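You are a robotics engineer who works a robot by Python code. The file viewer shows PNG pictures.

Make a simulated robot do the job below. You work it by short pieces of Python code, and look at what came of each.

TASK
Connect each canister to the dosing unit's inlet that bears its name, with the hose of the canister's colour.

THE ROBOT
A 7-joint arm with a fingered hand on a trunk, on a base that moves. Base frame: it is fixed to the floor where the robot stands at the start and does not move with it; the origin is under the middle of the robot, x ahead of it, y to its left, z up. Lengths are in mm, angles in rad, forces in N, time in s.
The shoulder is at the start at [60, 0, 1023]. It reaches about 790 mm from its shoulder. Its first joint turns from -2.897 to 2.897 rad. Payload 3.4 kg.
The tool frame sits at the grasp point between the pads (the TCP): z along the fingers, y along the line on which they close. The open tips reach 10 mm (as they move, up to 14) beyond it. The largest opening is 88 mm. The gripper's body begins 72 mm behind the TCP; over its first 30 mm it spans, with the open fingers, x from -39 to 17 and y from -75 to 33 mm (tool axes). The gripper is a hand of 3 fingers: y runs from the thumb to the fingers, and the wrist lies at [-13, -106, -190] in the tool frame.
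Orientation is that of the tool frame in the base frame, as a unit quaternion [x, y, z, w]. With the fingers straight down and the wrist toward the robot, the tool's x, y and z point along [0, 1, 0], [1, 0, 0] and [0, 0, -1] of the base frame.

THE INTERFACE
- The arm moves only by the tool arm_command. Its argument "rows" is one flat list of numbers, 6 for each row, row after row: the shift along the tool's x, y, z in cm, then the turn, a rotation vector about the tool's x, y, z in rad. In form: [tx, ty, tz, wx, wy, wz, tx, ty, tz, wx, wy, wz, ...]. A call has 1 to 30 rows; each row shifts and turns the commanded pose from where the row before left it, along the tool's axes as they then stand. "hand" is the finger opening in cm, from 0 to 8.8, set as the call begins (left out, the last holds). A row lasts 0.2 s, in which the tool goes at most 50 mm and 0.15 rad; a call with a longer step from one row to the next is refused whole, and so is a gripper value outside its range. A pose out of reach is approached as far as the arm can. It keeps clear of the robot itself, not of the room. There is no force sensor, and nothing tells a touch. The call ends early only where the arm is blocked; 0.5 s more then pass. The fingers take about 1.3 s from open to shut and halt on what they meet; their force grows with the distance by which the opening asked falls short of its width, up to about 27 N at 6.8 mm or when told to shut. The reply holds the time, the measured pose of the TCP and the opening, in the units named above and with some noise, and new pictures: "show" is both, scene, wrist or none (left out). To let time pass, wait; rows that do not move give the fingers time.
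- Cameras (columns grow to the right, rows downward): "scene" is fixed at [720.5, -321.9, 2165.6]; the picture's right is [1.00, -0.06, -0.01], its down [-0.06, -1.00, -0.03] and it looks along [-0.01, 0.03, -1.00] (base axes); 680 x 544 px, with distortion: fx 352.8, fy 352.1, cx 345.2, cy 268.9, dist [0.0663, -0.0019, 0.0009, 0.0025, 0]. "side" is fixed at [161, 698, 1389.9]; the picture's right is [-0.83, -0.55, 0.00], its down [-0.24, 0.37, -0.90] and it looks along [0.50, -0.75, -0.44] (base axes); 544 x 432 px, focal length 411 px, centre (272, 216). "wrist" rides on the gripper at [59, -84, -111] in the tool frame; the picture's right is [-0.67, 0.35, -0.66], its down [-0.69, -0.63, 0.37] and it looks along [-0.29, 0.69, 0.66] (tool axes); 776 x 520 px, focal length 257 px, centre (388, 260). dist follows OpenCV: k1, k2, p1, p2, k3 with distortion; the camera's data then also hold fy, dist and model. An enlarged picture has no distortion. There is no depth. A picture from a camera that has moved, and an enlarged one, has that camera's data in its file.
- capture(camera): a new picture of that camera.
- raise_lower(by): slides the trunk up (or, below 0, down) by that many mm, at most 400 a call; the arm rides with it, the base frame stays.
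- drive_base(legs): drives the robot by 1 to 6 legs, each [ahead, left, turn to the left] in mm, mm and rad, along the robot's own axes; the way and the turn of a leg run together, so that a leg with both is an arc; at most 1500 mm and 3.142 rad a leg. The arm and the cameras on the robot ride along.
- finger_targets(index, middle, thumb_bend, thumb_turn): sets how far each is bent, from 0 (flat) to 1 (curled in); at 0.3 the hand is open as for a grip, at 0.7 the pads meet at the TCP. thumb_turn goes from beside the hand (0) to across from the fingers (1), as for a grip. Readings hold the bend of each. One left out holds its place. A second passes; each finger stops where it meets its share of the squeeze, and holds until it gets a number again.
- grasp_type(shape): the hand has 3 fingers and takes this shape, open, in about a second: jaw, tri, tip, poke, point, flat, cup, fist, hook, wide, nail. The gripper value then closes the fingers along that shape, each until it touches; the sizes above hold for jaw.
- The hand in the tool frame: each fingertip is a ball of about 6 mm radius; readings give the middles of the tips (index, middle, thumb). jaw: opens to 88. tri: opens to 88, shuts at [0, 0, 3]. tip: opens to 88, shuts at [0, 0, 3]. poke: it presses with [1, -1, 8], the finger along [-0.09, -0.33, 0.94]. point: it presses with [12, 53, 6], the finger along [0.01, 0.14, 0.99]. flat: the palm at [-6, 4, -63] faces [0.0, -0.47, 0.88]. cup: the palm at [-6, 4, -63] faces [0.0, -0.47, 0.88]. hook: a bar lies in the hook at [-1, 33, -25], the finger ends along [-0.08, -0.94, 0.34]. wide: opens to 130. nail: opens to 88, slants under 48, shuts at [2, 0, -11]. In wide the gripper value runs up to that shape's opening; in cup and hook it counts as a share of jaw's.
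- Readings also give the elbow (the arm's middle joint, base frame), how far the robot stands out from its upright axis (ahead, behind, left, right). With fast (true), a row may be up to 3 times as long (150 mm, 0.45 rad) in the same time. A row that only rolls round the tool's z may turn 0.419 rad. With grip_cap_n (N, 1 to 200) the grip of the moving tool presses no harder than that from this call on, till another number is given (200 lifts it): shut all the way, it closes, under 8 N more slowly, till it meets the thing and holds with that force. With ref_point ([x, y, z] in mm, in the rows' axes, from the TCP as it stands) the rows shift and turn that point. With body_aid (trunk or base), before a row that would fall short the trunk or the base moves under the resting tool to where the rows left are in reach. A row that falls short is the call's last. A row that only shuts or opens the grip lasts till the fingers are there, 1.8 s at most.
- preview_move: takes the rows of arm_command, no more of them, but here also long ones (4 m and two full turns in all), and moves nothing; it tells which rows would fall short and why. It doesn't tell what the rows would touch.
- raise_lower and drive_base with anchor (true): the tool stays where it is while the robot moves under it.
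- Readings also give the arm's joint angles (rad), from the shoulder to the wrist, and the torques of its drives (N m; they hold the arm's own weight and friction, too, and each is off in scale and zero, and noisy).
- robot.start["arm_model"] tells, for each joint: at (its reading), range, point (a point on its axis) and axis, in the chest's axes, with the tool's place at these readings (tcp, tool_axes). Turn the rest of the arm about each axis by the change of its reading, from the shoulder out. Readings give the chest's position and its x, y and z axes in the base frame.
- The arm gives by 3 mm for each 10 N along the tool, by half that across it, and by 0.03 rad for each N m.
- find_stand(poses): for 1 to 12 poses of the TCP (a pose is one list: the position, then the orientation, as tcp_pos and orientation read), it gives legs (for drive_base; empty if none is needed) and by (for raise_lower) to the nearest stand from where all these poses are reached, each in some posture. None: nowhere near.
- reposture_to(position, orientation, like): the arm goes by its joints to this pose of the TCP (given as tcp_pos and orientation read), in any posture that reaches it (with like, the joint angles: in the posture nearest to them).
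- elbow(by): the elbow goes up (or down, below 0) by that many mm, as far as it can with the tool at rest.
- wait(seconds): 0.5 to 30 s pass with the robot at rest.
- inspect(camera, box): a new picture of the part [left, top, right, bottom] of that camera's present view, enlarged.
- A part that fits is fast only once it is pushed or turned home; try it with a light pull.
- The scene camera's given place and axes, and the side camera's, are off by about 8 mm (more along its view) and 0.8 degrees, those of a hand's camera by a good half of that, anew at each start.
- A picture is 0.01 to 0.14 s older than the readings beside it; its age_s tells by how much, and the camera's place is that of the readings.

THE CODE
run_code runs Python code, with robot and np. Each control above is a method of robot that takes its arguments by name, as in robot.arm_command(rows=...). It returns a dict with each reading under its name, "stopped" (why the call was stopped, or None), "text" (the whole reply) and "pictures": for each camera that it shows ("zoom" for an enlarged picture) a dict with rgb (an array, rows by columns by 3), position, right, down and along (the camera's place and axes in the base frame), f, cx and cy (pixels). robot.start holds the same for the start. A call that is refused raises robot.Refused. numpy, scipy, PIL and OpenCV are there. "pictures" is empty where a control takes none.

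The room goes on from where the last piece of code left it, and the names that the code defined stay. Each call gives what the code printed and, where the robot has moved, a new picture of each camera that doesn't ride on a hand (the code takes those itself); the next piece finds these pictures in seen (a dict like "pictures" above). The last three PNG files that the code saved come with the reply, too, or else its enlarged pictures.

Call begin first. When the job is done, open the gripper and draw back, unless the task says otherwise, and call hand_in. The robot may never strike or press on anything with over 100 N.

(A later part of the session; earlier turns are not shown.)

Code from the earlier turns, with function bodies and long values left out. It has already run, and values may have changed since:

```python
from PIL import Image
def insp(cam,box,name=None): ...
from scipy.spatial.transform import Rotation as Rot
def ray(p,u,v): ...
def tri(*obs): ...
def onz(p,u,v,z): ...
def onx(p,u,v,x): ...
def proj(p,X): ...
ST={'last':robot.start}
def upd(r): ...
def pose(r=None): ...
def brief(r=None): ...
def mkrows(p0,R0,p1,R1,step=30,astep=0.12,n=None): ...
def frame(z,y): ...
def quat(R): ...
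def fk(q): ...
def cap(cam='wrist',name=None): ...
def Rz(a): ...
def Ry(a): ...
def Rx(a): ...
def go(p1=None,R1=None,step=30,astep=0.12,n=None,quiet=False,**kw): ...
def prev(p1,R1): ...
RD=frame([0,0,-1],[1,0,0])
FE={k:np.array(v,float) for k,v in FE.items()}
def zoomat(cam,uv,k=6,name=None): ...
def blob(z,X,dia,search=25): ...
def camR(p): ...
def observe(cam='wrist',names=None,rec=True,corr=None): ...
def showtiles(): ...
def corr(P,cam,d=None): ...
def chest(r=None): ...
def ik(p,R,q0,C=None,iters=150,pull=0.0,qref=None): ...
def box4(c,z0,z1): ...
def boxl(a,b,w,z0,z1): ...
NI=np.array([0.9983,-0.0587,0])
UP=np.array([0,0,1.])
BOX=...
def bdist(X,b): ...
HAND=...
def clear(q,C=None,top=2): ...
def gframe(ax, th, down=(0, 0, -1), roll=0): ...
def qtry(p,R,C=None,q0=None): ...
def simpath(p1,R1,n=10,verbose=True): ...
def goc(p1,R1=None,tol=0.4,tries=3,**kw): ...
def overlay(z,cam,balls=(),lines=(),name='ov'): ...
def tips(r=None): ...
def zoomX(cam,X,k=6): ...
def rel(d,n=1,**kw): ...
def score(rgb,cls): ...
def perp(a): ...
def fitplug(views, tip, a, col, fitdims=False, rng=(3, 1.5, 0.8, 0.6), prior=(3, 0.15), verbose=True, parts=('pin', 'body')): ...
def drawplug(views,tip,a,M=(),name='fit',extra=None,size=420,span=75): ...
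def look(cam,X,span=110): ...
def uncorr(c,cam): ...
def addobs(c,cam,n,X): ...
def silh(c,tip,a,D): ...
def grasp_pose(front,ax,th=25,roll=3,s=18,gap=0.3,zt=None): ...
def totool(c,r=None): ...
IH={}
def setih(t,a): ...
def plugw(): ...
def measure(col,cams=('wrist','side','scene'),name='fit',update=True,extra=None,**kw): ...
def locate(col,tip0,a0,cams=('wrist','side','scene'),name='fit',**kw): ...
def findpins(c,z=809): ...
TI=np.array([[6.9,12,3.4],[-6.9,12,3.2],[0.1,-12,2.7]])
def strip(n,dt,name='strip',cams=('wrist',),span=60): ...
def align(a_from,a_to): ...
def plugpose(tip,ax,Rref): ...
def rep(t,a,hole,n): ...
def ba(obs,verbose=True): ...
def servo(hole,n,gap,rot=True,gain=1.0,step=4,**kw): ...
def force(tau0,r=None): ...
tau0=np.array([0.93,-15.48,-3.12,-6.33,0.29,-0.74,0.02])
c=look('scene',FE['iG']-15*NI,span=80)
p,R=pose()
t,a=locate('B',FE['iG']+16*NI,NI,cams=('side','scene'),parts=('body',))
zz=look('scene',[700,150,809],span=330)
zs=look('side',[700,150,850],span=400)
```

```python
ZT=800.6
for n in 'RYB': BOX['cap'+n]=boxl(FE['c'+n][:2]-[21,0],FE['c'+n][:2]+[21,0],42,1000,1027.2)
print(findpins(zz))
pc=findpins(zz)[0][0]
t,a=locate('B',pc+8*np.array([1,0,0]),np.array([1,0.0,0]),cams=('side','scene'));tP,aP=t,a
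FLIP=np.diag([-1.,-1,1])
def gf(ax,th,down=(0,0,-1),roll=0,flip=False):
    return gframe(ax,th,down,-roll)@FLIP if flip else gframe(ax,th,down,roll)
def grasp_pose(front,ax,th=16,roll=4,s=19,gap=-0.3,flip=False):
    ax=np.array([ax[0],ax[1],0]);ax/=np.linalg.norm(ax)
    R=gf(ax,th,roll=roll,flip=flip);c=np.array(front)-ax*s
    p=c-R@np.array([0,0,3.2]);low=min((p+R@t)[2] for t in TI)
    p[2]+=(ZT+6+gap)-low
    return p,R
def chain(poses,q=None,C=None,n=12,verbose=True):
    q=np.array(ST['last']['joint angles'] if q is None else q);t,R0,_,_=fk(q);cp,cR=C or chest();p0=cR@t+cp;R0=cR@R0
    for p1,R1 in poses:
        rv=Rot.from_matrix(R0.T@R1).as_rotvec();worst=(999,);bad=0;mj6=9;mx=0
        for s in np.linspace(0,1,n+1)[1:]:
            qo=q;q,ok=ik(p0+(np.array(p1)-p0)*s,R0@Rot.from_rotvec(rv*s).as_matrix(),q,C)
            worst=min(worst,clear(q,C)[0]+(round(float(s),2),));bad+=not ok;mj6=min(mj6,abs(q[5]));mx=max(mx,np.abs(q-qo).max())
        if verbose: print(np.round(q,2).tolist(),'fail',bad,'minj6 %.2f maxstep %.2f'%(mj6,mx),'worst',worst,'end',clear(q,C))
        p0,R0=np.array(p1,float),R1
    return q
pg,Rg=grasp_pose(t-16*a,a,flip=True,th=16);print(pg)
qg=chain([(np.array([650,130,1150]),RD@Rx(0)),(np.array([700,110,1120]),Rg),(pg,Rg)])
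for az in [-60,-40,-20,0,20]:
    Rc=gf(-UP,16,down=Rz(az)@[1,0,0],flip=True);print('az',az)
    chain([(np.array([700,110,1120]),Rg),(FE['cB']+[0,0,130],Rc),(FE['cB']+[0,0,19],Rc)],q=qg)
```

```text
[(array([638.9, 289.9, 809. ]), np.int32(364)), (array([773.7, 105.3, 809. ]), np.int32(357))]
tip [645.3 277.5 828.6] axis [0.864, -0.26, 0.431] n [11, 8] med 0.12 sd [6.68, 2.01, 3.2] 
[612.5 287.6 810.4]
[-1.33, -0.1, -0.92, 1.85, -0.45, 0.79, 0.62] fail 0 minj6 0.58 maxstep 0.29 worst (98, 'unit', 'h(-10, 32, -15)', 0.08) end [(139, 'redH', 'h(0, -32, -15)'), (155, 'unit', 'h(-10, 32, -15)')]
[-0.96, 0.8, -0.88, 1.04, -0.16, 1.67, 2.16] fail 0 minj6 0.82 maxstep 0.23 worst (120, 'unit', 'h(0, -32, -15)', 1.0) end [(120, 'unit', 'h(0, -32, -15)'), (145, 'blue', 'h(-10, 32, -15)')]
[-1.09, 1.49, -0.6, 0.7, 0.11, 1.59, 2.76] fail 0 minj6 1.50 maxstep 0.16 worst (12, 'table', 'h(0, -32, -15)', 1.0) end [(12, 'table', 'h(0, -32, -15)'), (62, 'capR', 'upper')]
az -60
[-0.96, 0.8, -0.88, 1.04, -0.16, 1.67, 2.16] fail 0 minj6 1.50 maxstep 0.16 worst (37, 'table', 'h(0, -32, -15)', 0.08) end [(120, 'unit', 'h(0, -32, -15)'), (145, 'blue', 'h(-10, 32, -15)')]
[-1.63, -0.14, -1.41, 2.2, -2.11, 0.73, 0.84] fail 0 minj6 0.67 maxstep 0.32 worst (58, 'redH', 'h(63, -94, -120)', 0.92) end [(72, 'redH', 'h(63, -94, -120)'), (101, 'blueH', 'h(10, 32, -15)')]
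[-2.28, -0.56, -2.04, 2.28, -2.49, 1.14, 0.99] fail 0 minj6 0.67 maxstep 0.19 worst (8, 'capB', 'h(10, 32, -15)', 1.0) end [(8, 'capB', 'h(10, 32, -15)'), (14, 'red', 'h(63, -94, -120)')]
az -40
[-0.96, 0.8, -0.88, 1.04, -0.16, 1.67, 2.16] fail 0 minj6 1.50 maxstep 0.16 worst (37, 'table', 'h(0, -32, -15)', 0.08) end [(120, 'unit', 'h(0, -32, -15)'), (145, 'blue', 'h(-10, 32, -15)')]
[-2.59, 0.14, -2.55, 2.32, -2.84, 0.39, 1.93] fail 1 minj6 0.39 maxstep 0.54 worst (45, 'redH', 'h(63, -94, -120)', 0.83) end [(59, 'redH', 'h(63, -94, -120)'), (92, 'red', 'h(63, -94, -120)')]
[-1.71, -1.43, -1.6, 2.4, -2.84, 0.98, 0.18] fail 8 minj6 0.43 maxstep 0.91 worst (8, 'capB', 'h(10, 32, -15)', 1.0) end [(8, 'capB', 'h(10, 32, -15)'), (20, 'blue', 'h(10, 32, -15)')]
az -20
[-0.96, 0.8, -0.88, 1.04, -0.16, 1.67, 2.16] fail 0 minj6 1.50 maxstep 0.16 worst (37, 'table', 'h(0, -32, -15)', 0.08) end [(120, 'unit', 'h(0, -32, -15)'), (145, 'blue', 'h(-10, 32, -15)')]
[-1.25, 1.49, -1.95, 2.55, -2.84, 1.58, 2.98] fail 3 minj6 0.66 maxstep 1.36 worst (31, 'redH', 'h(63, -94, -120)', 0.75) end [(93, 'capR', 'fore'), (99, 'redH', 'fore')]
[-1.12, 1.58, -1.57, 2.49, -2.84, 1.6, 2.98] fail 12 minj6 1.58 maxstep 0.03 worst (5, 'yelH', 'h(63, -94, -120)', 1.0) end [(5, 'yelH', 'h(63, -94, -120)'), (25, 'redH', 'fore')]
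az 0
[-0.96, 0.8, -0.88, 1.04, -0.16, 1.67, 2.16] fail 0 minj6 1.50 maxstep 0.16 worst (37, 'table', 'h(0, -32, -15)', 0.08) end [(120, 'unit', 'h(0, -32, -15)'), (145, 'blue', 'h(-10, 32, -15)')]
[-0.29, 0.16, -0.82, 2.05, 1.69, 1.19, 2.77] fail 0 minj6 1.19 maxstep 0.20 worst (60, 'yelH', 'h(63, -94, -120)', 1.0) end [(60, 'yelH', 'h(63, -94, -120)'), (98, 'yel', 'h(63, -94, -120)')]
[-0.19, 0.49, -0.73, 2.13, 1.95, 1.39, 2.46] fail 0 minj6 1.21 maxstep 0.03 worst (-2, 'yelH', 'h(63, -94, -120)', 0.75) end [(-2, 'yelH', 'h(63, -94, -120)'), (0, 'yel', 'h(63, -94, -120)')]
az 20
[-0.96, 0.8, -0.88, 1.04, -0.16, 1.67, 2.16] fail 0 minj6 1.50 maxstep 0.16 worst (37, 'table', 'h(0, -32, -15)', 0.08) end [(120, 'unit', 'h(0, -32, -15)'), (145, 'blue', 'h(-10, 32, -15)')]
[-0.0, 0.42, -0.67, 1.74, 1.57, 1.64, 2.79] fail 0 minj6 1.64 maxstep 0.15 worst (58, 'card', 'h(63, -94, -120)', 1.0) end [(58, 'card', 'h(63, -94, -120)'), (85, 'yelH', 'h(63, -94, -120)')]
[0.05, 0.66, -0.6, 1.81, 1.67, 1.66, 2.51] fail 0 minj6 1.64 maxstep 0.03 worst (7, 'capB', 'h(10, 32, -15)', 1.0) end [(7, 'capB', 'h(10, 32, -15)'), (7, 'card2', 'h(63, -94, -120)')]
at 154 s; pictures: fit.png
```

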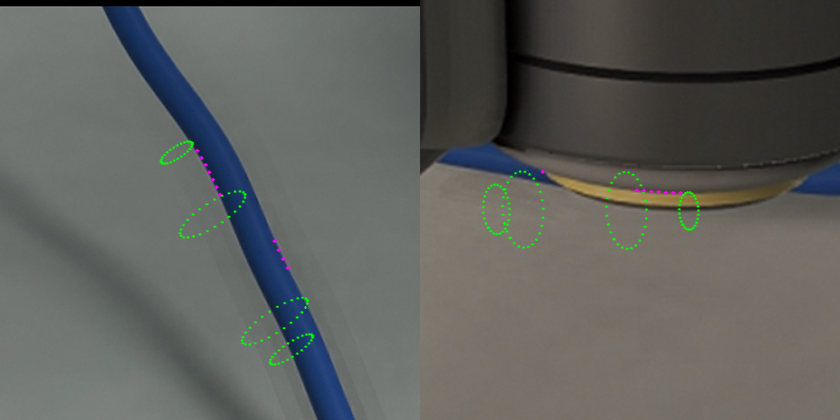

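```python
t,a=locate('B',[781.7,105.3,808.3],np.array([1,0.0,0]),cams=('side','scene'));tP,aP=t,a
FING=[((7,12,3),6),((-7,12,3),6),((0,-12,3),6),((8,21,-6),7),((-9,21,-6),7),((0,-21,-6),7),((9,38,-25),8),((-11,38,-25),8),((8,36,-53),8),((-13,36,-53),8),((0,-38,-25),9),((-3,15,-80),18)]
def occl(p,R,X,cam):
    o=corr(robot.start['pictures'][cam],cam)['position'];d=o-X;d/=np.linalg.norm(d);m=999
    for c,r in HAND+FING+[((-13,-106,-190),45)]:
        v=p+R@np.array(c,float)-X;s=v@d
        if s>0: m=min(m,np.linalg.norm(v-s*d)-r)
    return int(m)
def handclear(p,R,skip=()):
    pts=np.array([p+R@np.array(c,float) for c,r in HAND]+[p+R@np.array([-13,-106,-190.])]);rs=np.array([r for c,r in HAND]+[48]);out=[]
    for n,b in BOX.items():
        if n in skip: continue
        d=bdist(pts,b)-rs;i=d.argmin();out.append((int(d[i]),n,int(i)))
    return sorted(out)[:2]
for n in ['cB','cY','cR']:
  for flip in [False,True]:
    for az in range(-90,151,30):
        R=gf(-UP,17,down=Rz(az)@[1,0,0],flip=flip);p=FE[n]+[0,0,16]-R@[0,0,3]
        hc=handclear(p,R,skip=('cap'+n[1],))
        if hc[0][0]<8: continue
        pp=p+[0,0,22]
        print(n,'flip',flip,'az',az,hc,'side vis',occl(pp,R,FE[n]+[0,0,7],'side'),'scene vis',occl(pp,R,FE[n]+[0,0,7],'scene'),'wrist',(p+R@[-13,-106,-190]).round())
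```

```text
tip [781.4 105.8 808. ] axis [1.0, 0.018, -0.007] n [48, 51] med 0.16 sd [0.09, 0.09, 0.13] 
cB flip False az -60 [(18, 'blueH', 6), (26, 'blue', 1)] side vis -3 scene vis 3 wrist [ 714.  166. 1087.]
cB flip False az -30 [(25, 'blue', 1), (35, 'blueH', 6)] side vis -33 scene vis 0 wrist [ 606.  136. 1087.]
cB flip False az 30 [(25, 'blue', 1), (30, 'yel', 11)] side vis 17 scene vis 0 wrist [ 500.  -53. 1087.]
cB flip True az -60 [(12, 'red', 14), (18, 'blueH', 1)] side vis 10 scene vis 4 wrist [ 534.   53. 1112.]
cY flip False az -30 [(25, 'yel', 1), (40, 'yelH', 6)] side vis 0 scene vis 8 wrist [ 338.   56. 1087.]
cY flip False az 0 [(25, 'yel', 1), (48, 'yelH', 0)] side vis 12 scene vis 3 wrist [ 259.  -24. 1087.]
cY flip False az 30 [(25, 'yel', 1), (35, 'yelH', 0)] side vis 18 scene vis -2 wrist [ 232. -132. 1087.]
cY flip False az 60 [(19, 'yelH', 0), (25, 'yel', 1)] side vis 20 scene vis -3 wrist [ 262. -240. 1087.]
cY flip True az -60 [(23, 'yelH', 1), (25, 'yel', 0)] side vis 5 scene vis 4 wrist [ 265.  -26. 1112.]
cY flip True az -30 [(25, 'yel', 0), (38, 'yelH', 1)] side vis 1 scene vis 8 wrist [ 238. -131. 1112.]
cY flip True az 0 [(25, 'yel', 0), (50, 'yelH', 6)] side vis 5 scene vis 4 wrist [ 267. -236. 1112.]
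cY flip True az 30 [(25, 'yel', 0), (36, 'yelH', 6)] side vis 12 scene vis 0 wrist [ 344. -312. 1112.]
cY flip True az 60 [(19, 'yelH', 6), (26, 'yel', 0)] side vis 15 scene vis -3 wrist [ 449. -339. 1112.]
cR flip False az -90 [(18, 'redH', 6), (27, 'red', 1)] side vis -3 scene vis 6 wrist [ 550.  308. 1087.]
cR flip False az -60 [(26, 'red', 1), (35, 'redH', 6)] side vis -15 scene vis 11 wrist [ 442.  336. 1087.]
cR flip False az -30 [(25, 'red', 1), (49, 'redH', 6)] side vis -9 scene vis 7 wrist [ 334.  306. 1087.]
cR flip False az 0 [(25, 'red', 1), (39, 'redH', 0)] side vis 5 scene vis 1 wrist [ 256.  226. 1087.]
cR flip False az 30 [(24, 'redH', 0), (25, 'red', 1)] side vis 15 scene vis -3 wrist [ 228.  117. 1087.]
cR flip False az 60 [(8, 'redH', 1), (25, 'red', 1)] side vis 17 scene vis -2 wrist [ 258.    9. 1087.]
cR flip True az -90 [(18, 'redH', 1), (25, 'red', 0)] side vis -35 scene vis 6 wrist [ 338.  300. 1112.]
cR flip True az -60 [(25, 'red', 0), (34, 'redH', 1)] side vis -3 scene vis 10 wrist [ 262.  223. 1112.]
cR flip True az -30 [(25, 'red', 0), (48, 'redH', 1)] side vis -4 scene vis 7 wrist [ 235.  118. 1112.]
cR flip True az 0 [(26, 'red', 0), (40, 'redH', 6)] side vis -1 scene vis 1 wrist [ 264.   14. 1112.]
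cR flip True az 30 [(24, 'redH', 6), (27, 'red', 0)] side vis 9 scene vis -3 wrist [ 341.  -63. 1112.]
cR flip True az 150 [(9, 'redH', 9), (16, 'red', 14)] side vis 19 scene vis 4 wrist [ 654.  121. 1112.]
at 154 s; pictures: fit.png
```

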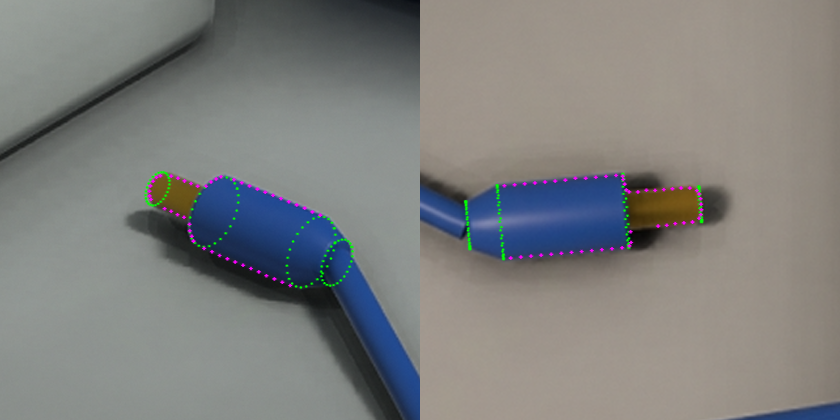

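```python
pg,Rg=grasp_pose(tP-16*aP,aP,flip=True,th=20,s=17);print(pg)
Rp=Rz(-10)@Rg
chain([(np.array([660,140,1130]),RD),(np.array([720,110,1080]),Rg),(pg+[0,0,25],Rg),(pg,Rg),(pg+[-3,65,10],Rp)])
prev([660,140,1130],RD)
```

```text
[747.3 105.4 810.8]
[-1.6, -0.0, -1.22, 1.85, -0.35, 0.71, 0.58] fail 0 minj6 0.56 maxstep 0.27 worst (97, 'unit', 'h(-10, 32, -15)', 0.08) end [(133, 'redH', 'h(0, -32, -15)'), (137, 'unit', 'h(-10, 32, -15)')]
[-1.24, 0.85, -1.18, 1.4, -0.01, 1.2, 1.94] fail 0 minj6 0.71 maxstep 0.19 worst (89, 'unit', 'h(10, 32, -15)', 1.0) end [(89, 'unit', 'h(10, 32, -15)'), (108, 'blue', 'h(-10, 32, -15)')]
[-1.03, 1.35, -0.92, 1.29, 0.16, 0.87, 2.18] fail 0 minj6 0.87 maxstep 0.05 worst (37, 'table', 'h(0, -32, -15)', 1.0) end [(37, 'table', 'h(0, -32, -15)'), (37, 'unit', 'h(63, -94, -120)')]
[-1.01, 1.41, -0.9, 1.25, 0.18, 0.86, 2.21] fail 0 minj6 0.86 maxstep 0.01 worst (12, 'table', 'h(0, -32, -15)', 1.0) end [(12, 'table', 'h(0, -32, -15)'), (37, 'unit', 'h(63, -94, -120)')]
[-0.92, 1.54, -0.9, 0.78, 0.21, 1.3, 2.4] fail 0 minj6 0.89 maxstep 0.06 worst (12, 'table', 'h(0, -32, -15)', 0.08) end [(22, 'table', 'h(0, -32, -15)'), (25, 'unit', 'h(63, -94, -120)')]
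every row is in reach
fingertips at the last pose, as now bent (base frame): [[683.0, 148.0, 1129.0], [684.0, 133.0, 1129.0], [639.0, 141.0, 1129.0]]
at 154 s; pictures: scene, side
```

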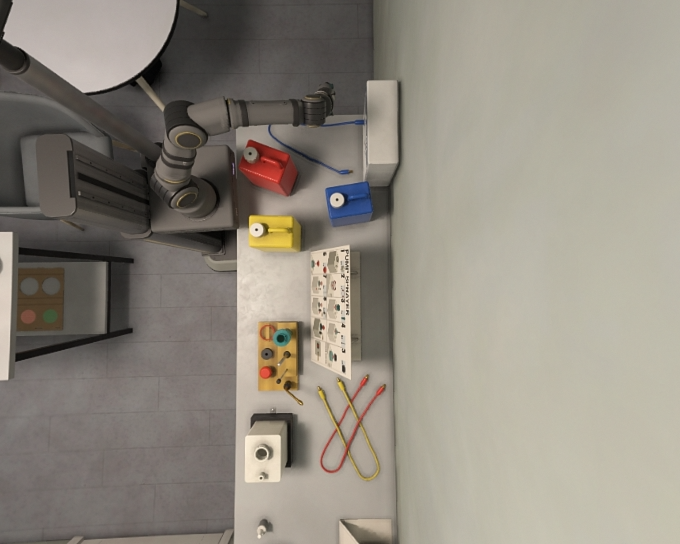

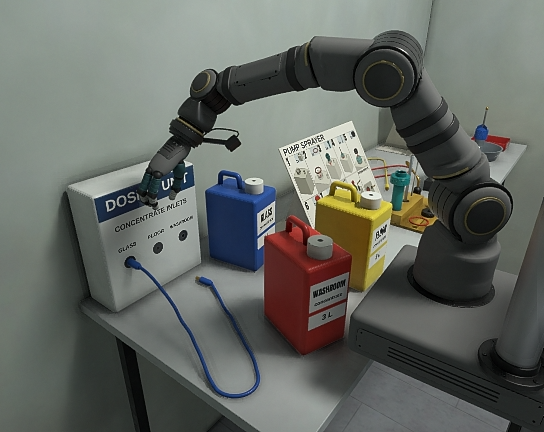

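```python
pg,Rg=grasp_pose(tP-16*aP,aP,flip=True,th=24,s=15,roll=5);print(pg)
go([660,140,1130],RD);go([720,110,1080],Rg);print(clear(ST['last']['joint angles']))
w=simpath(pg+[0,0,25],Rg)
if w[0]>20:
    upd(robot.arm_command(rows=[0]*6,hand=2.6))
    goc(pg+[0,0,25],Rg,step=25,tol=1.0,tries=1)
    p,R=pose();V=[look(c,pg+[5,0,8]) for c in ['wrist','side','scene']];drawplug(V,tP,aP,(),'fit',extra=tips(),span=100)
```

```text
[749.1 105.5 811. ]
t 157.4 p [ 661.7  140.5 1132.9] w 31.4 stop None q [-1.55, 0.02, -1.19, 1.83, -0.3, 0.71, 0.53] elb [266.5, 14.1, 1374.8]
   err [1.7 0.5 2.9] [0.24, -0.08, 0.16]
t 160.6 p [ 719.5  110.9 1080.3] w 31.4 stop None q [-1.32, 0.9, -1.27, 1.46, 0.03, 1.13, 1.96] elb [319.2, 196.5, 1266.1]
   err [-0.5  0.9  0.3] [-0.38, -0.22, 0.04]
[(89, 'unit', 'h(10, 32, -15)'), (107, 'blue', 'h(-10, 32, -15)')]
sim q [-1.09, 1.4, -0.98, 1.33, 0.21, 0.82, 2.22] worst (36, 'table', 'h(0, -32, -15)', np.float64(1.0)) end [(36, 'table', 'h(0, -32, -15)'), (44, 'unit', 'h(63, -94, -120)'), (52, 'blue', 'h(10, 42, -35)')]
t 164.4 p [748.6 105.6 837. ] w 26.4 stop None q [-1.09, 1.4, -0.97, 1.33, 0.2, 0.83, 2.23] elb [377.5, 216.4, 1140.3]
   err [-0.5  0.1  1. ] [-0.18, -0.23, -0.39] [(36, 'table', 'h(0, -32, -15)'), (44, 'unit', 'h(63, -94, -120)')]
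at 164 s; pictures: scene, side, fit.png
```

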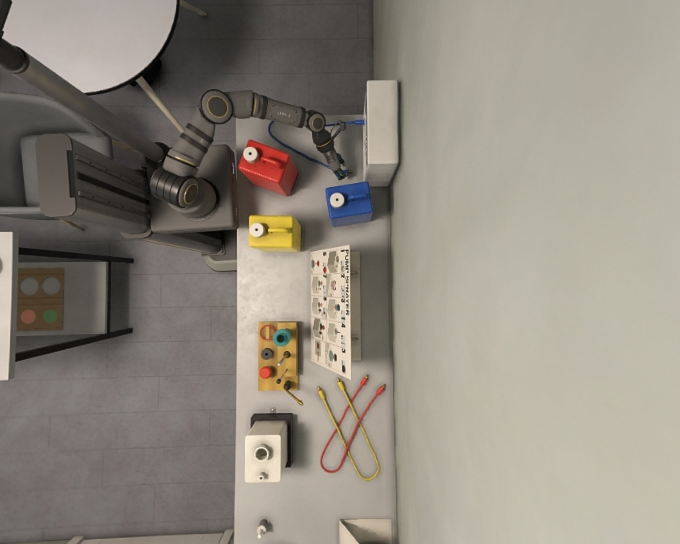

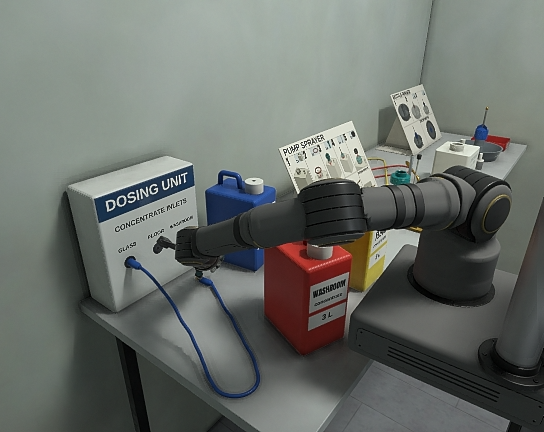

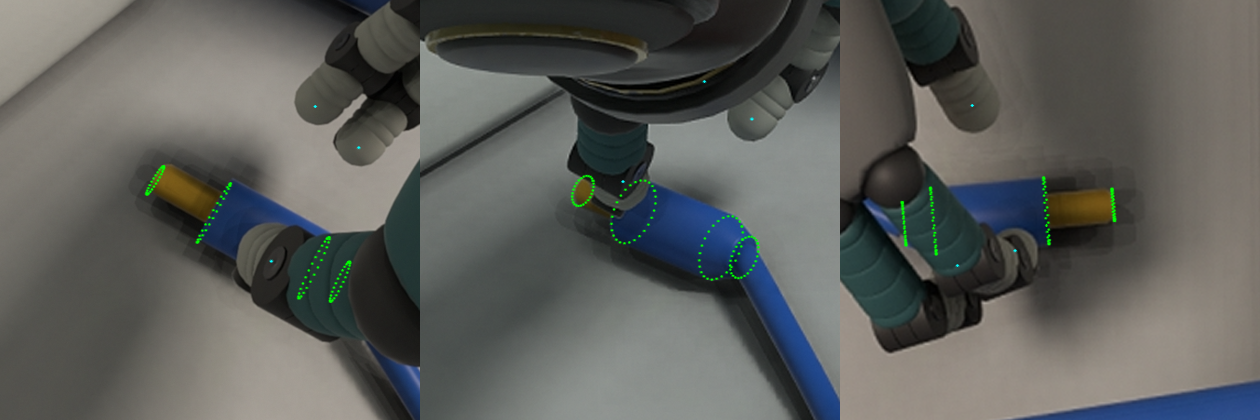

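```python
go(pg+[0,0,4],Rg,step=8);go(pg,Rg,n=2)
r=upd(robot.arm_command(rows=[0]*12,hand=0,grip_cap_n=8));print(r['width'],r['fingertips'])
rel([0,0,5],n=1)
Rp=Rz(-8)@Rg;pp=np.array([736,178,pg[2]+5]);w=simpath(pp,Rp)
go(pp,Rp,step=10);print(ST['last']['width'],clear(ST['last']['joint angles'],top=4))
rel([0,0,-4.5],n=2)
upd(robot.arm_command(rows=[0]*12,hand=2.6))
rel([0,0,40],n=3);go([720,150,1000],Rp);brief()
zz=look('scene',[700,170,809],span=300);Image.fromarray(zz['rgb']).save('a.png');print(findpins(zz))
```

```text
t 165.6 p [748.2 105.3 815.2] w 26.4 stop None q [-1.07, 1.44, -0.96, 1.3, 0.21, 0.8, 2.25] elb [384.0, 215.8, 1127.1]
   err [-0.9 -0.2  0.2] [0.18, -0.32, 0.16]
t 166.2 p [750.2 105.1 813.1] w 26.5 stop None q [-1.06, 1.45, -0.95, 1.28, 0.21, 0.82, 2.25] elb [386.8, 215.2, 1122.8]
   err [ 1.1 -0.4  2.1] [0.2, 0.26, 0.02]
10.1 [[7.8, 9.6, 3.8], [-7.5, 11.7, 4.1], [-0.1, -15.2, 3.1]]
sim q [-1.04, 1.54, -0.96, 0.91, 0.23, 1.2, 2.44] worst (16, 'table', 'h(0, -32, -15)', np.float64(0.1)) end [(16, 'table', 'h(0, -32, -15)'), (44, 'capR', 'upper'), (46, 'red', 'fore')]
t 170.1 p [733.5 178.9 816.1] w 11.8 stop None q [-1.04, 1.55, -0.95, 0.9, 0.23, 1.21, 2.45] elb [391.4, 211.2, 1099.0]
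   err [-2.5  0.9  0.1] [-0.14, -0.04, -0.36]
11.8 [(16, 'table', 'h(0, -32, -15)'), (44, 'capR', 'upper'), (46, 'red', 'fore'), (48, 'unit', 'h(63, -94, -120)')]
t 175.6 p [ 719.2  151.1 1000.4] w 25.4 stop None q [-1.22, 1.11, -1.13, 1.26, 0.12, 1.26, 2.19] elb [344.1, 213.2, 1211.6]
   err [-0.8  1.1  0.4] [-0.05, -0.03, -0.23]
t 175.6 p [ 719.2  151.1 1000.4] w 25.4 stop None q [-1.22, 1.11, -1.13, 1.26, 0.12, 1.26, 2.19] elb [344.1, 213.2, 1211.6]
[(array([762.6, 180.1, 809. ]), np.int32(429))]
at 176 s; pictures: scene, side, a.png
```

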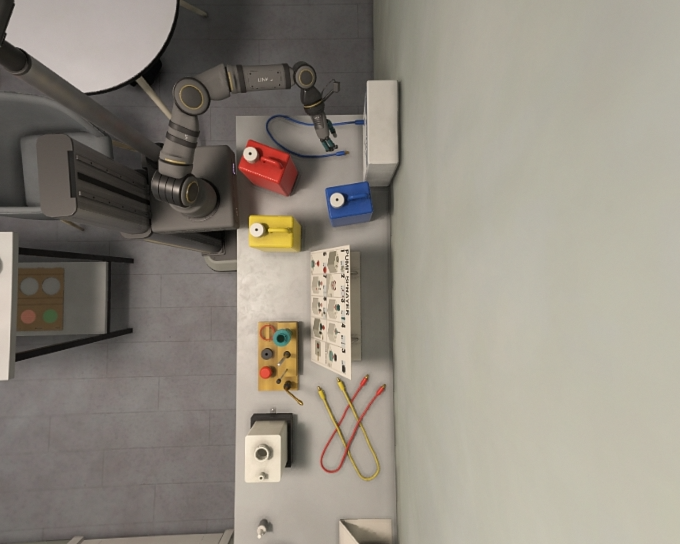

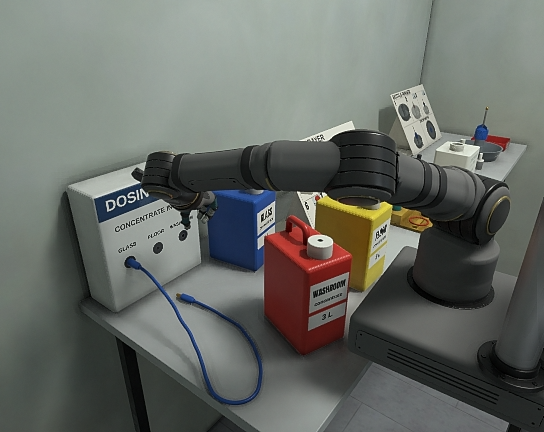

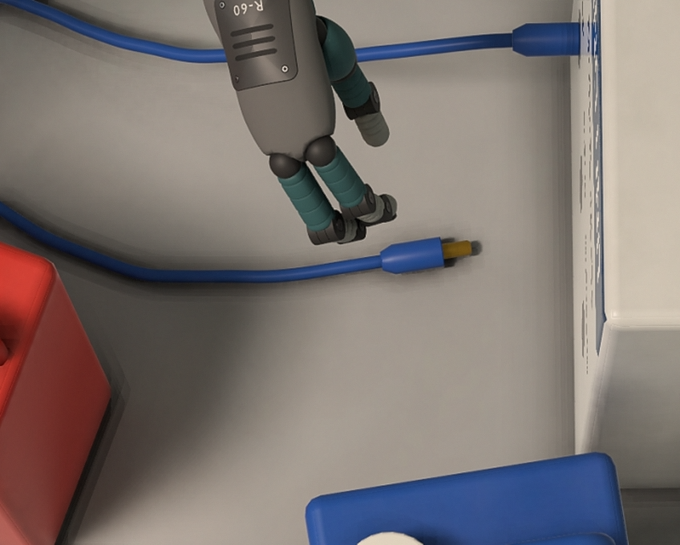

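```python
go([700,140,1100],Rp);go([660,140,1130],RD);go([720,190,1080],gframe(NI,16))
t,a=locate('B',[770.5,181,808.3],np.array([1,0.1,0]),cams=('side','scene'));tP,aP=t,a
pg,Rg=grasp_pose(tP-16*aP,aP,th=16,s=18,roll=3);print(pg)
qg=chain([(pg+[0,0,25],Rg),(pg,Rg)])
for az in [30,40]:
    Rc=gf(-UP,18,down=Rz(az)@[1,0,0]);print(az,handclear(FE['cB']+[0,0,15],Rc,skip=('capB',)))
    q1=chain([(np.array([700,160,1130]),Rg),(FE['cB']+[0,50,130],Rc),(FE['cB']+[0,0,17],Rc)],q=qg)
    C2=(np.array([75,0,1112.]),np.eye(3));q2,ok=ik(FE['cB']+[0,0,17],Rc,q1,C2);print('back',ok,q2.round(2).tolist(),clear(q2,C2,top=4))
```

```text
t 176.8 p [ 702.8  140.6 1098.2] w 25.4 stop None q [-1.3, 0.92, -1.24, 1.29, 0.02, 1.38, 2.08] elb [324.1, 197.1, 1256.6]
   err [ 2.8  0.6 -1.8] [-0.06, -0.12, 0.36]
t 180.3 p [ 659.3  137.9 1130.7] w 25.4 stop None q [-1.67, 0.0, -1.3, 1.83, -0.33, 0.73, 0.55] elb [264.3, 12.8, 1367.2]
   err [-0.7 -2.1  0.7] [-0.08, 0.24, 0.0]
t 183.4 p [ 721.   192.  1081.3] w 25.4 stop None q [-0.67, 0.51, -0.65, 1.45, 1.04, 1.09, -1.9] elb [364.9, 78.6, 1321.0]
   err [1.  2.  1.3] [0.23, -0.35, 0.04]
tip [770.5 181.1 808. ] axis [0.996, 0.083, -0.007] n [49, 55] med 0.13 sd [0.08, 0.08, 0.13] 
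[735.8 178.  810.8]
[-0.4, 1.05, -0.39, 1.39, 1.43, 0.98, -2.52] fail 0 minj6 0.98 maxstep 0.06 worst (10, 'blue', 'fore', 1.0) end [(10, 'blue', 'fore'), (38, 'table', 'h(0, -32, -15)')]
[-0.38, 1.11, -0.37, 1.35, 1.46, 0.96, -2.56] fail 0 minj6 0.96 maxstep 0.01 worst (9, 'blue', 'fore', 0.08) end [(9, 'blue', 'fore'), (13, 'table', 'h(0, -32, -15)')]
30 [(24, 'blue', 1), (32, 'yel', 11)]
[-0.57, 0.43, -0.64, 1.4, 1.01, 1.32, -1.98] fail 0 minj6 0.98 maxstep 0.08 worst (9, 'blue', 'fore', 0.08) end [(130, 'unit', 'h(0, -32, -15)'), (155, 'red', 'upper')]
[1.39, -0.45, 1.25, 2.35, 2.84, 0.43, -1.08] fail 1 minj6 0.43 maxstep 1.25 worst (104, 'blueH', 'h(-10, 32, -15)', 1.0) end [(104, 'blueH', 'h(-10, 32, -15)'), (117, 'capB', 'h(-10, 32, -15)')]
[2.0, -1.21, 1.71, 2.4, 2.84, 1.01, -0.46] fail 3 minj6 0.48 maxstep 0.16 worst (3, 'capB', 'h(-10, 32, -15)', 1.0) end [(3, 'capB', 'h(-10, 32, -15)'), (13, 'blue', 'h(-10, 32, -15)')]
back False [2.19, -1.38, 1.73, 1.99, 2.84, 0.84, -0.27] [(7, 'capB', 'h(-10, 32, -15)'), (18, 'blue', 'h(-10, 32, -15)'), (31, 'yel', 'h(-13, -52, -119)'), (34, 'blueH', 'h(10, 32, -15)')]
40 [(9, 'yelH', 16), (24, 'blue', 1)]
[-0.57, 0.43, -0.64, 1.4, 1.01, 1.32, -1.98] fail 0 minj6 0.98 maxstep 0.08 worst (9, 'blue', 'fore', 0.08) end [(130, 'unit', 'h(0, -32, -15)'), (155, 'red', 'upper')]
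[-0.44, -0.11, -0.56, 2.33, 2.83, 0.43, -1.57] fail 0 minj6 0.43 maxstep 0.29 worst (103, 'blueH', 'h(-10, 32, -15)', 1.0) end [(103, 'blueH', 'h(-10, 32, -15)'), (117, 'capB', 'h(-10, 32, -15)')]
[-0.31, 0.36, -0.64, 2.35, 2.68, 0.94, -1.34] fail 0 minj6 0.47 maxstep 0.04 worst (10, 'capB', 'h(-10, 32, -15)', 1.0) end [(10, 'capB', 'h(-10, 32, -15)'), (11, 'yelH', 'fore')]
back True [-0.26, 0.63, -0.57, 1.94, 2.71, 0.8, -1.19] [(10, 'capB', 'h(-10, 32, -15)'), (11, 'yelH', 'fore'), (26, 'blue', 'h(-10, 32, -15)'), (28, 'capY', 'fore')]
at 183 s; pictures: scene, side, fit.png
```

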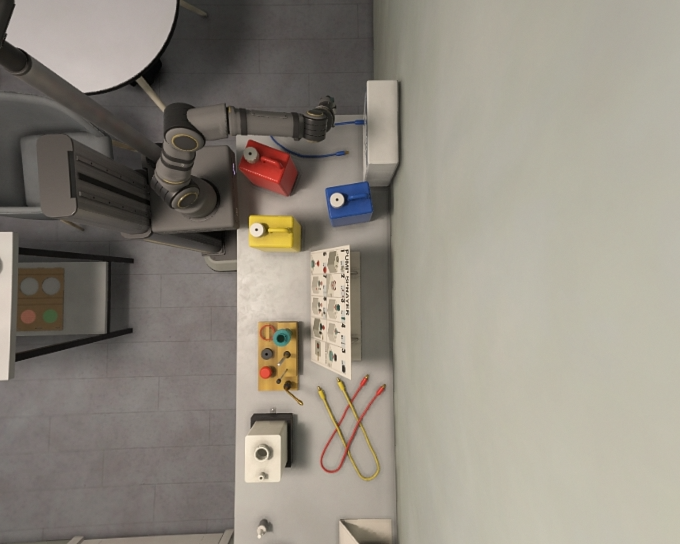

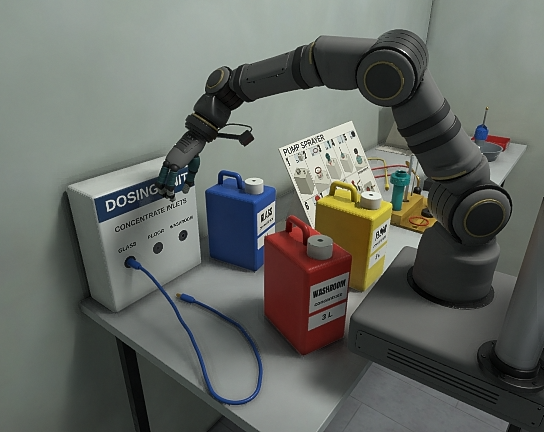

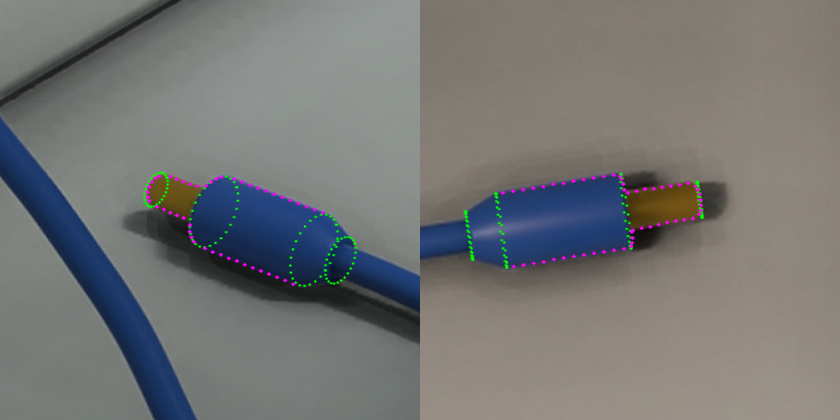

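```python
def clear(q,C=None,top=2,skip=()):
    cp,cR=C or chest();t,R,P,A=fk(q);pts=[];rs=[];nm=[]
    for c,r in HAND: pts.append(t+R@np.array(c,float));rs.append(r);nm.append('h%s'%(c,))
    for a,b,r,n in [(P[1],P[3],55,'upper'),(P[3]-25*A[3],P[3]+25*A[3],48,'elbow'),(P[3],P[4],48,'fore'),(P[4],P[5],37,'fore'),(P[5]-17*A[5],P[5]+17*A[5],36,'wrist')]:
        for s in np.linspace(0,1,8): pts.append(a+(b-a)*s);rs.append(r);nm.append(n)
    X=np.array(pts)@cR.T+cp;rs=np.array(rs);out=[]
    for n,b in BOX.items():
        if n in skip: continue
        d=bdist(X,b)-rs;i=d.argmin();out.append((int(d[i]),n,nm[i]))
    return sorted(out)[:top]
pg,Rg=grasp_pose(tP-16*aP,Rz(-4)@aP,th=16,s=18,roll=2);pg[:2]=(tP-34.8*aP)[:2];print(pg)
qg=chain([(pg+[0,0,25],Rg),(pg,Rg)]);print(clear(qg,top=4))
q1=chain([(np.array([700,160,1130]),Rg)],q=qg)
for bx,by in [(60,120),(100,120),(60,60),(20,100)]:
    C2=(np.array([bx,by,1112.]),np.eye(3));q=q1
    for s in np.linspace(0,1,6): q,ok=ik([700,160,1130],Rg,q,(np.array([175+(bx-175)*s,by*s,1112.]),np.eye(3)))
    Rc=gf(-UP,18,down=Rz(33)@[1,0,0]);print(bx,by,ok)
    q2=chain([(FE['cB']+[0,50,130],Rc),(FE['cB']+[0,0,17],Rc)],q=q,C=C2);print(clear(q2,C2,top=4,skip=('capB',)))
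```

```text
[735.8 178.2 811. ]
[-0.42, 1.02, -0.4, 1.44, 1.46, 0.92, -2.5] fail 0 minj6 0.92 maxstep 0.06 worst (20, 'blue', 'wrist', 1.0) end [(20, 'blue', 'wrist'), (38, 'table', 'h(10, 32, -15)')]
[-0.4, 1.08, -0.38, 1.4, 1.49, 0.9, -2.54] fail 0 minj6 0.90 maxstep 0.01 worst (13, 'table', 'h(10, 32, -15)', 1.0) end [(13, 'table', 'h(10, 32, -15)'), (20, 'blue', 'wrist')]
[(13, 'table', 'h(10, 32, -15)'), (20, 'blue', 'wrist'), (38, 'redH', 'fore'), (53, 'capB', 'wrist')]
[-0.61, 0.4, -0.66, 1.44, 0.99, 1.26, -1.92] fail 0 minj6 0.92 maxstep 0.08 worst (19, 'blue', 'wrist', 0.08) end [(130, 'unit', 'h(-10, 32, -15)'), (155, 'red', 'upper')]
60 120 False
[2.84, 2.01, -1.63, 0.05, 1.01, 1.99, 2.98] fail 12 minj6 1.99 maxstep 4.69 worst (244, 'red', 'upper', 0.08) end [(244, 'red', 'upper'), (259, 'capR', 'upper')]
[2.84, 2.04, -1.54, 0.05, 1.33, 1.99, 2.98] fail 12 minj6 1.99 maxstep 0.21 worst (244, 'red', 'upper', 0.08) end [(244, 'red', 'upper'), (259, 'capR', 'upper')]
[(244, 'red', 'upper'), (259, 'capR', 'upper'), (305, 'redH', 'upper'), (318, 'yel', 'upper')]
100 120 True
[-0.08, 0.27, -0.49, 1.95, 2.43, 0.51, -1.06] fail 0 minj6 0.51 maxstep 0.17 worst (104, 'blueH', 'h(-10, 32, -15)', 1.0) end [(104, 'blueH', 'h(-10, 32, -15)'), (117, 'capB', 'h(-10, 32, -15)')]
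[0.05, 0.63, -0.51, 1.91, 2.56, 0.85, -1.14] fail 0 minj6 0.54 maxstep 0.03 worst (11, 'capB', 'h(-10, 32, -15)', 1.0) end [(11, 'capB', 'h(-10, 32, -15)'), (26, 'blue', 'h(-10, 32, -15)')]
[(26, 'blue', 'h(-10, 32, -15)'), (30, 'yelH', 'h(-13, -70, -143)'), (32, 'yel', 'h(-13, -52, -119)'), (35, 'blueH', 'h(10, 32, -15)')]
60 60 True
[-0.16, 0.34, -0.39, 1.85, 2.74, 0.39, -1.29] fail 0 minj6 0.39 maxstep 0.41 worst (104, 'blueH', 'h(-10, 32, -15)', 1.0) end [(104, 'blueH', 'h(-10, 32, -15)'), (117, 'capB', 'h(-10, 32, -15)')]
[-0.03, 0.64, -0.4, 1.84, 2.75, 0.71, -1.28] fail 0 minj6 0.42 maxstep 0.03 worst (11, 'capB', 'h(-10, 32, -15)', 1.0) end [(11, 'capB', 'h(-10, 32, -15)'), (26, 'blue', 'h(-10, 32, -15)')]
[(26, 'blue', 'h(-10, 32, -15)'), (30, 'yelH', 'h(-13, -70, -143)'), (32, 'yel', 'h(-13, -52, -119)'), (35, 'blueH', 'h(10, 32, -15)')]
20 100 False
[2.84, 1.83, -1.49, 0.05, 1.31, 1.99, 2.98] fail 12 minj6 1.99 maxstep 4.67 worst (280, 'red', 'upper', 0.08) end [(280, 'red', 'upper'), (297, 'capR', 'upper')]
[2.84, 2.04, -1.55, 0.05, 1.36, 1.99, 2.98] fail 12 minj6 1.99 maxstep 0.21 worst (280, 'red', 'upper', 0.08) end [(280, 'red', 'upper'), (297, 'capR', 'upper')]
[(280, 'red', 'upper'), (297, 'capR', 'upper'), (342, 'yel', 'upper'), (344, 'redH', 'upper')]
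at 183 s; pictures: none, as the robot has not moved
```

```python
def dograsp(pg,Rg,F=10,pre=2.6,hover=25):
    upd(robot.arm_command(rows=[0]*6,hand=pre))
    goc(pg+[0,0,hover],Rg,step=25,tol=1.0,tries=1)
    go(pg+[0,0,4],Rg,step=7)
    go(pg,Rg,n=2)
    lo=min(x[2] for x in tips())
    if lo>ZT+6.6:
        rel([0,0,-(lo-ZT-5.8)],n=1)
    print('tips',tips())
    r=upd(robot.arm_command(rows=[0]*12,hand=0,grip_cap_n=F));print(r['width'],r['fingertips'],tips())
dograsp(pg,Rg)
p,R=pose();IH['t']=R.T@(tP-p);IH['a']=R.T@(Rz(-3)@aP)
s0=strip(1,0)
rel([0,0,10],n=2);s1=strip(1,0)
upd(robot.arm_command(rows=[0]*18,hand=0,grip_cap_n=14));s2=strip(2,2)
Image.fromarray(np.hstack([s0,s1,s2])).save('strip.png');print(clear(ST['last']['joint angles']))
```

```text
t 186.7 p [735.9 178.2 838.1] w 25.4 stop None q [-0.42, 1.01, -0.39, 1.44, 1.46, 0.91, -2.5] elb [456.6, 84.7, 1217.2]
   err [0.1 0.  2.1] [-0.23, -0.22, -0.19] [(21, 'blue', 'wrist'), (39, 'table', 'h(10, 32, -15)')]
t 187.9 p [736.6 177.9 813.8] w 25.4 stop None q [-0.4, 1.07, -0.36, 1.42, 1.49, 0.9, -2.54] elb [464.3, 82.7, 1207.3]
   err [ 0.8 -0.3 -1.2] [0.11, -0.11, -0.14]
t 188.6 p [735.8 176.7 811.9] w 25.4 stop None q [-0.39, 1.09, -0.36, 1.4, 1.48, 0.91, -2.54] elb [466.3, 81.2, 1200.9]
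   err [-0.  -1.5  0.9] [0.25, 0.47, 0.46]
tips [array([730.1, 194.9, 807.2]), array([742.7, 195.3, 811.3]), array([736.4, 156.8, 807.4])]
11.3 [[8.7, 12.0, 4.2], [-7.5, 12.2, 3.1], [0.6, -11.1, 1.9]] [array([728.1, 188.7, 806.3]), array([743.4, 189. , 811.7]), array([735.7, 165.6, 809.8])]
189.8 11.3 [[8.7, 12.0, 4.2], [-7.5, 12.2, 3.1], [0.6, -11.1, 1.9]]
190.6 10.6 [[8.1, 11.8, 3.5], [-7.5, 12.2, 3.1], [0.6, -11.1, 1.9]]
191.2 10.7 [[8.3, 11.0, 3.3], [-7.4, 12.7, 3.0], [0.6, -11.1, 1.9]]
193.2 10.7 [[8.3, 11.0, 3.3], [-7.4, 12.7, 3.0], [0.6, -11.1, 1.9]]
[(19, 'blue', 'wrist'), (24, 'table', 'h(10, 32, -15)')]
at 193 s; pictures: scene, side, strip.png
```

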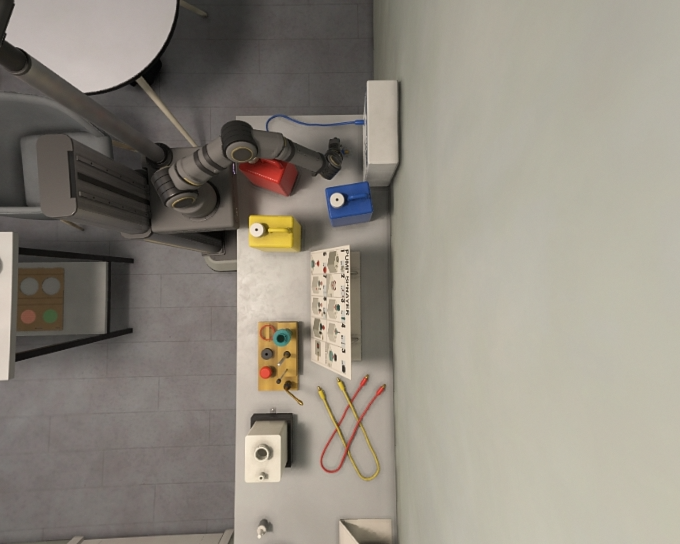

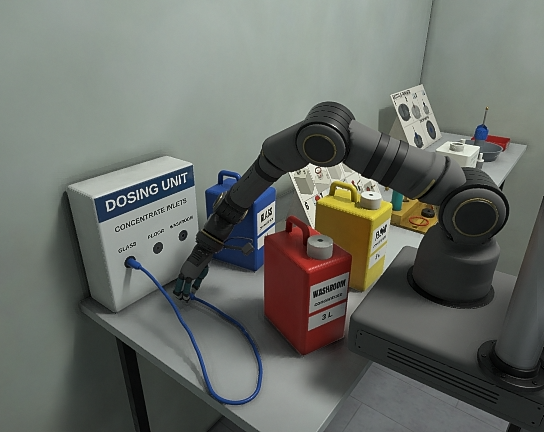

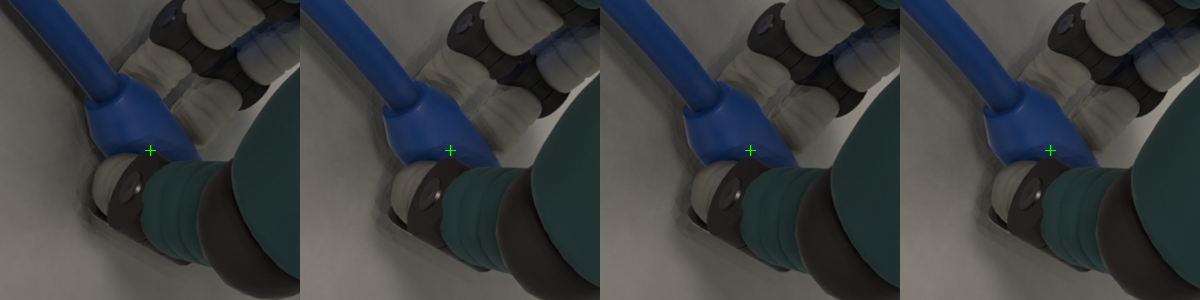

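```python
go([730,178,930],Rg,step=15);go([700,150,1120],Rg,step=20)
s0=strip(1,0)
r=upd(robot.drive_base(legs=[[-75,0,0],[0,120,0]],anchor=True));brief();print(r['robot x, y, heading'])
s1=strip(1,0);Image.fromarray(np.hstack([s0,s1])).save('strip.png')
Rc=gf(-UP,18,down=Rz(33)@[1,0,0])
chain([(FE['cB']+[0,60,130],Rc),(FE['cB']+[0,0,17],Rc)]);prev(FE['cB']+[0,60,130],Rc)
```

```text
t 195.3 p [730.8 179.1 932.8] w 10.7 stop None q [-0.48, 0.78, -0.47, 1.52, 1.3, 0.99, -2.32] elb [423.9, 80.9, 1272.2]
   err [0.8 1.1 2.8] [0.01, 0.23, -0.27]
t 197.9 p [ 699.7  151.  1119.8] w 11.2 stop None q [-0.6, 0.4, -0.66, 1.47, 1.0, 1.25, -1.97] elb [354.4, 53.6, 1339.3]
   err [-0.3  1.  -0.2] [-0.05, -0.0, 0.18]
197.9 11.2 [[6.5, 11.1, 3.2], [-7.4, 12.7, 3.0], [0.5, -10.6, 2.1]]
t 202.8 p [ 699.4  150.8 1119.8] w 10.3 stop None q [-0.13, 0.78, -0.62, 0.9, 1.15, 1.58, -2.02] elb [363.9, 129.0, 1273.6]
[100.4, 121.9, 0.006]
202.8 10.3 [[6.5, 11.1, 3.2], [-7.4, 10.7, 3.2], [-0.4, -10.8, 3.1]]
[-0.08, 0.24, -0.46, 1.96, 2.46, 0.48, -1.1] fail 0 minj6 0.48 maxstep 0.17 worst (105, 'blueH', 'h(-10, 32, -15)', 1.0) end [(105, 'blueH', 'h(-10, 32, -15)'), (117, 'capB', 'h(-10, 32, -15)')]
[0.07, 0.61, -0.48, 1.91, 2.54, 0.83, -1.15] fail 0 minj6 0.51 maxstep 0.03 worst (11, 'capB', 'h(-10, 32, -15)', 1.0) end [(11, 'capB', 'h(-10, 32, -15)'), (26, 'blue', 'h(-10, 32, -15)')]
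every row is in reach
fingertips at the last pose, as now bent (base frame): [[726.0, 3.0, 1162.0], [722.0, 1.0, 1149.0], [712.0, 21.0, 1156.0]]
at 203 s; pictures: scene, side, strip.png
```

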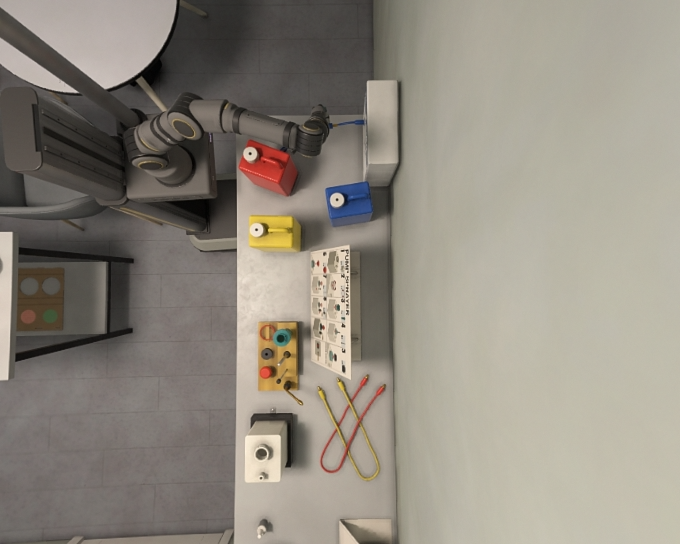

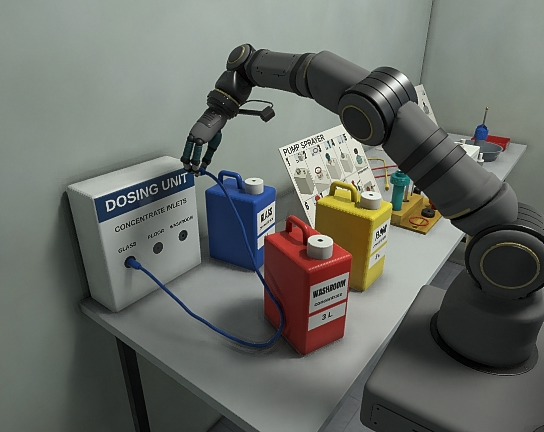

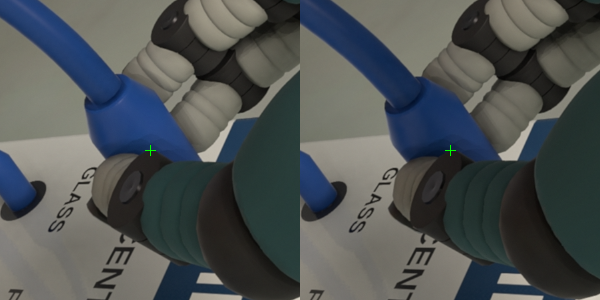

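```python
def mid(R0,R1,s): return R0@Rot.from_rotvec(Rot.from_matrix(R0.T@R1).as_rotvec()*s).as_matrix()
p,R=pose()
go([712,70,1130],mid(R,Rc,0.5),step=15,astep=0.08)
a1=cap('side')['rgb'];s0=strip(1,0)
go(FE['cB']+[0,10,100],Rc,step=15,astep=0.08);print(clear(ST['last']['joint angles']))
s1=strip(1,0);Image.fromarray(np.hstack([s0,s1])).save('strip.png');Image.fromarray(a1).save('a.png')
```

```text
t 207.2 p [ 712.1   69.4 1129.2] w 9.2 stop None q [0.08, 0.6, -0.51, 1.5, 1.76, 1.27, -1.55] elb [331.7, 88.3, 1306.6]
   err [ 0.1 -0.6 -0.8] [-0.04, 0.07, -0.08]
207.2 9.2 [[6.5, 11.1, 3.2], [-7.4, 10.7, 3.2], [-0.4, -10.8, 3.1]]
t 211.5 p [ 715.4  -40.2 1127. ] w 8.9 stop None q [0.08, 0.38, -0.44, 1.9, 2.36, 0.63, -1.02] elb [286.5, 94.0, 1338.8]
   err [-0.6  0.2 -0.1] [-0.07, -0.11, -0.03]
[(79, 'blueH', 'h(-10, 32, -15)'), (87, 'capB', 'h(-10, 32, -15)')]
211.5 8.9 [[6.5, 11.1, 3.2], [-7.4, 10.7, 3.2], [-1.0, -10.4, 2.3]]
at 212 s; pictures: scene, side, strip.png, a.png
```

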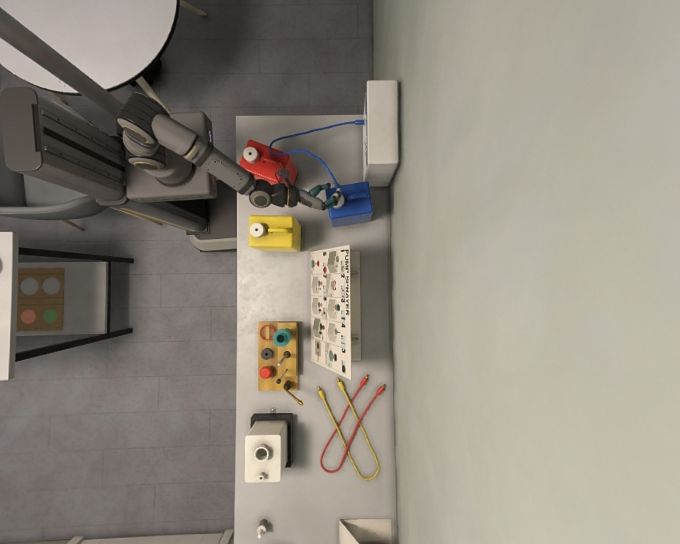

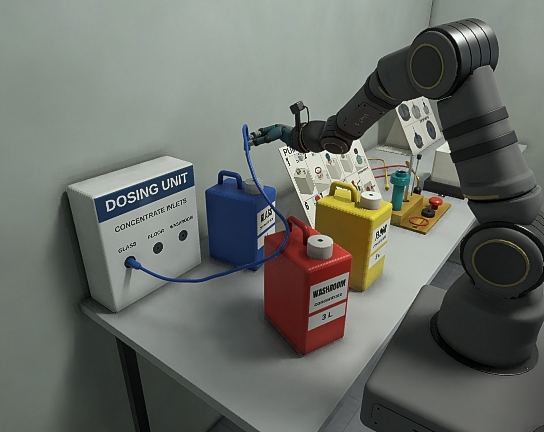

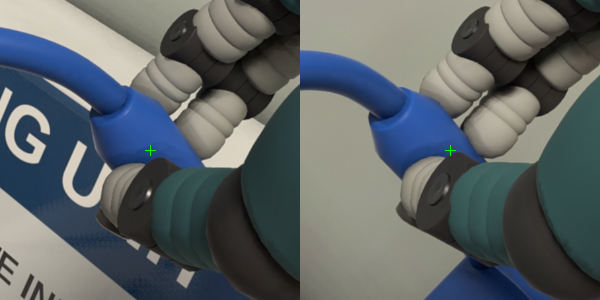

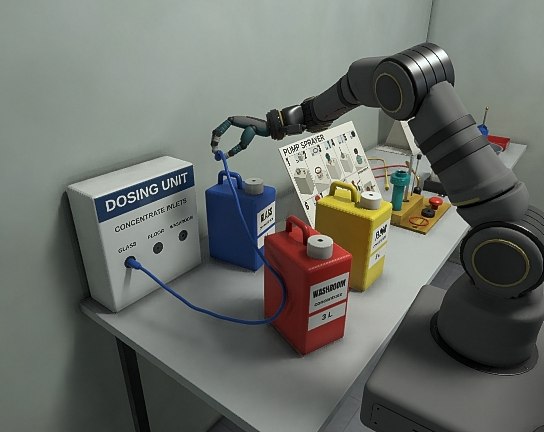

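```python
def measure(col,cams=('side','scene'),name='fit',update=True,extra=None,wait=0,**kw):
    if wait: upd(robot.wait(seconds=wait))
    t0,a0=plugw();V=[look(c,t0-a0*18,span=100) for c in cams]
    t,a,M=fitplug(V,t0,a0,col,**kw);drawplug(V,t,a,M,name,extra=extra,span=90)
    p,R=pose();print('in hand',R.T@(t-p),np.round(R.T@a,3).tolist(),'w',ST['last']['width'])
    if update: setih(t,a)
    return t,a,V
IH['t']=np.array([-32,-1.5,17.]);IH['a']=np.array([-0.955,0,0.29])/np.linalg.norm([-0.955,0,0.29])
t,a,V=measure('B',cams=('side','scene','wrist'),update=False,rng=(5,3,1.5,0.8,0.6),prior=(4,0.2));rep(t,a,FE['cB'],-UP)
```

```text
tip [ 722.7  -34.4 1091.4] axis [0.014, 0.024, -1.0] n [30, 7, 11] med 0.12 sd [0.15, 0.19, 0.16] 
in hand [-31.   -1.   19.8] [-0.943, -0.014, 0.331] w 8.9
gap 64.3 lat 6.7 -16.0  ang 0.8 -1.4
at 212 s; pictures: fit.png
```

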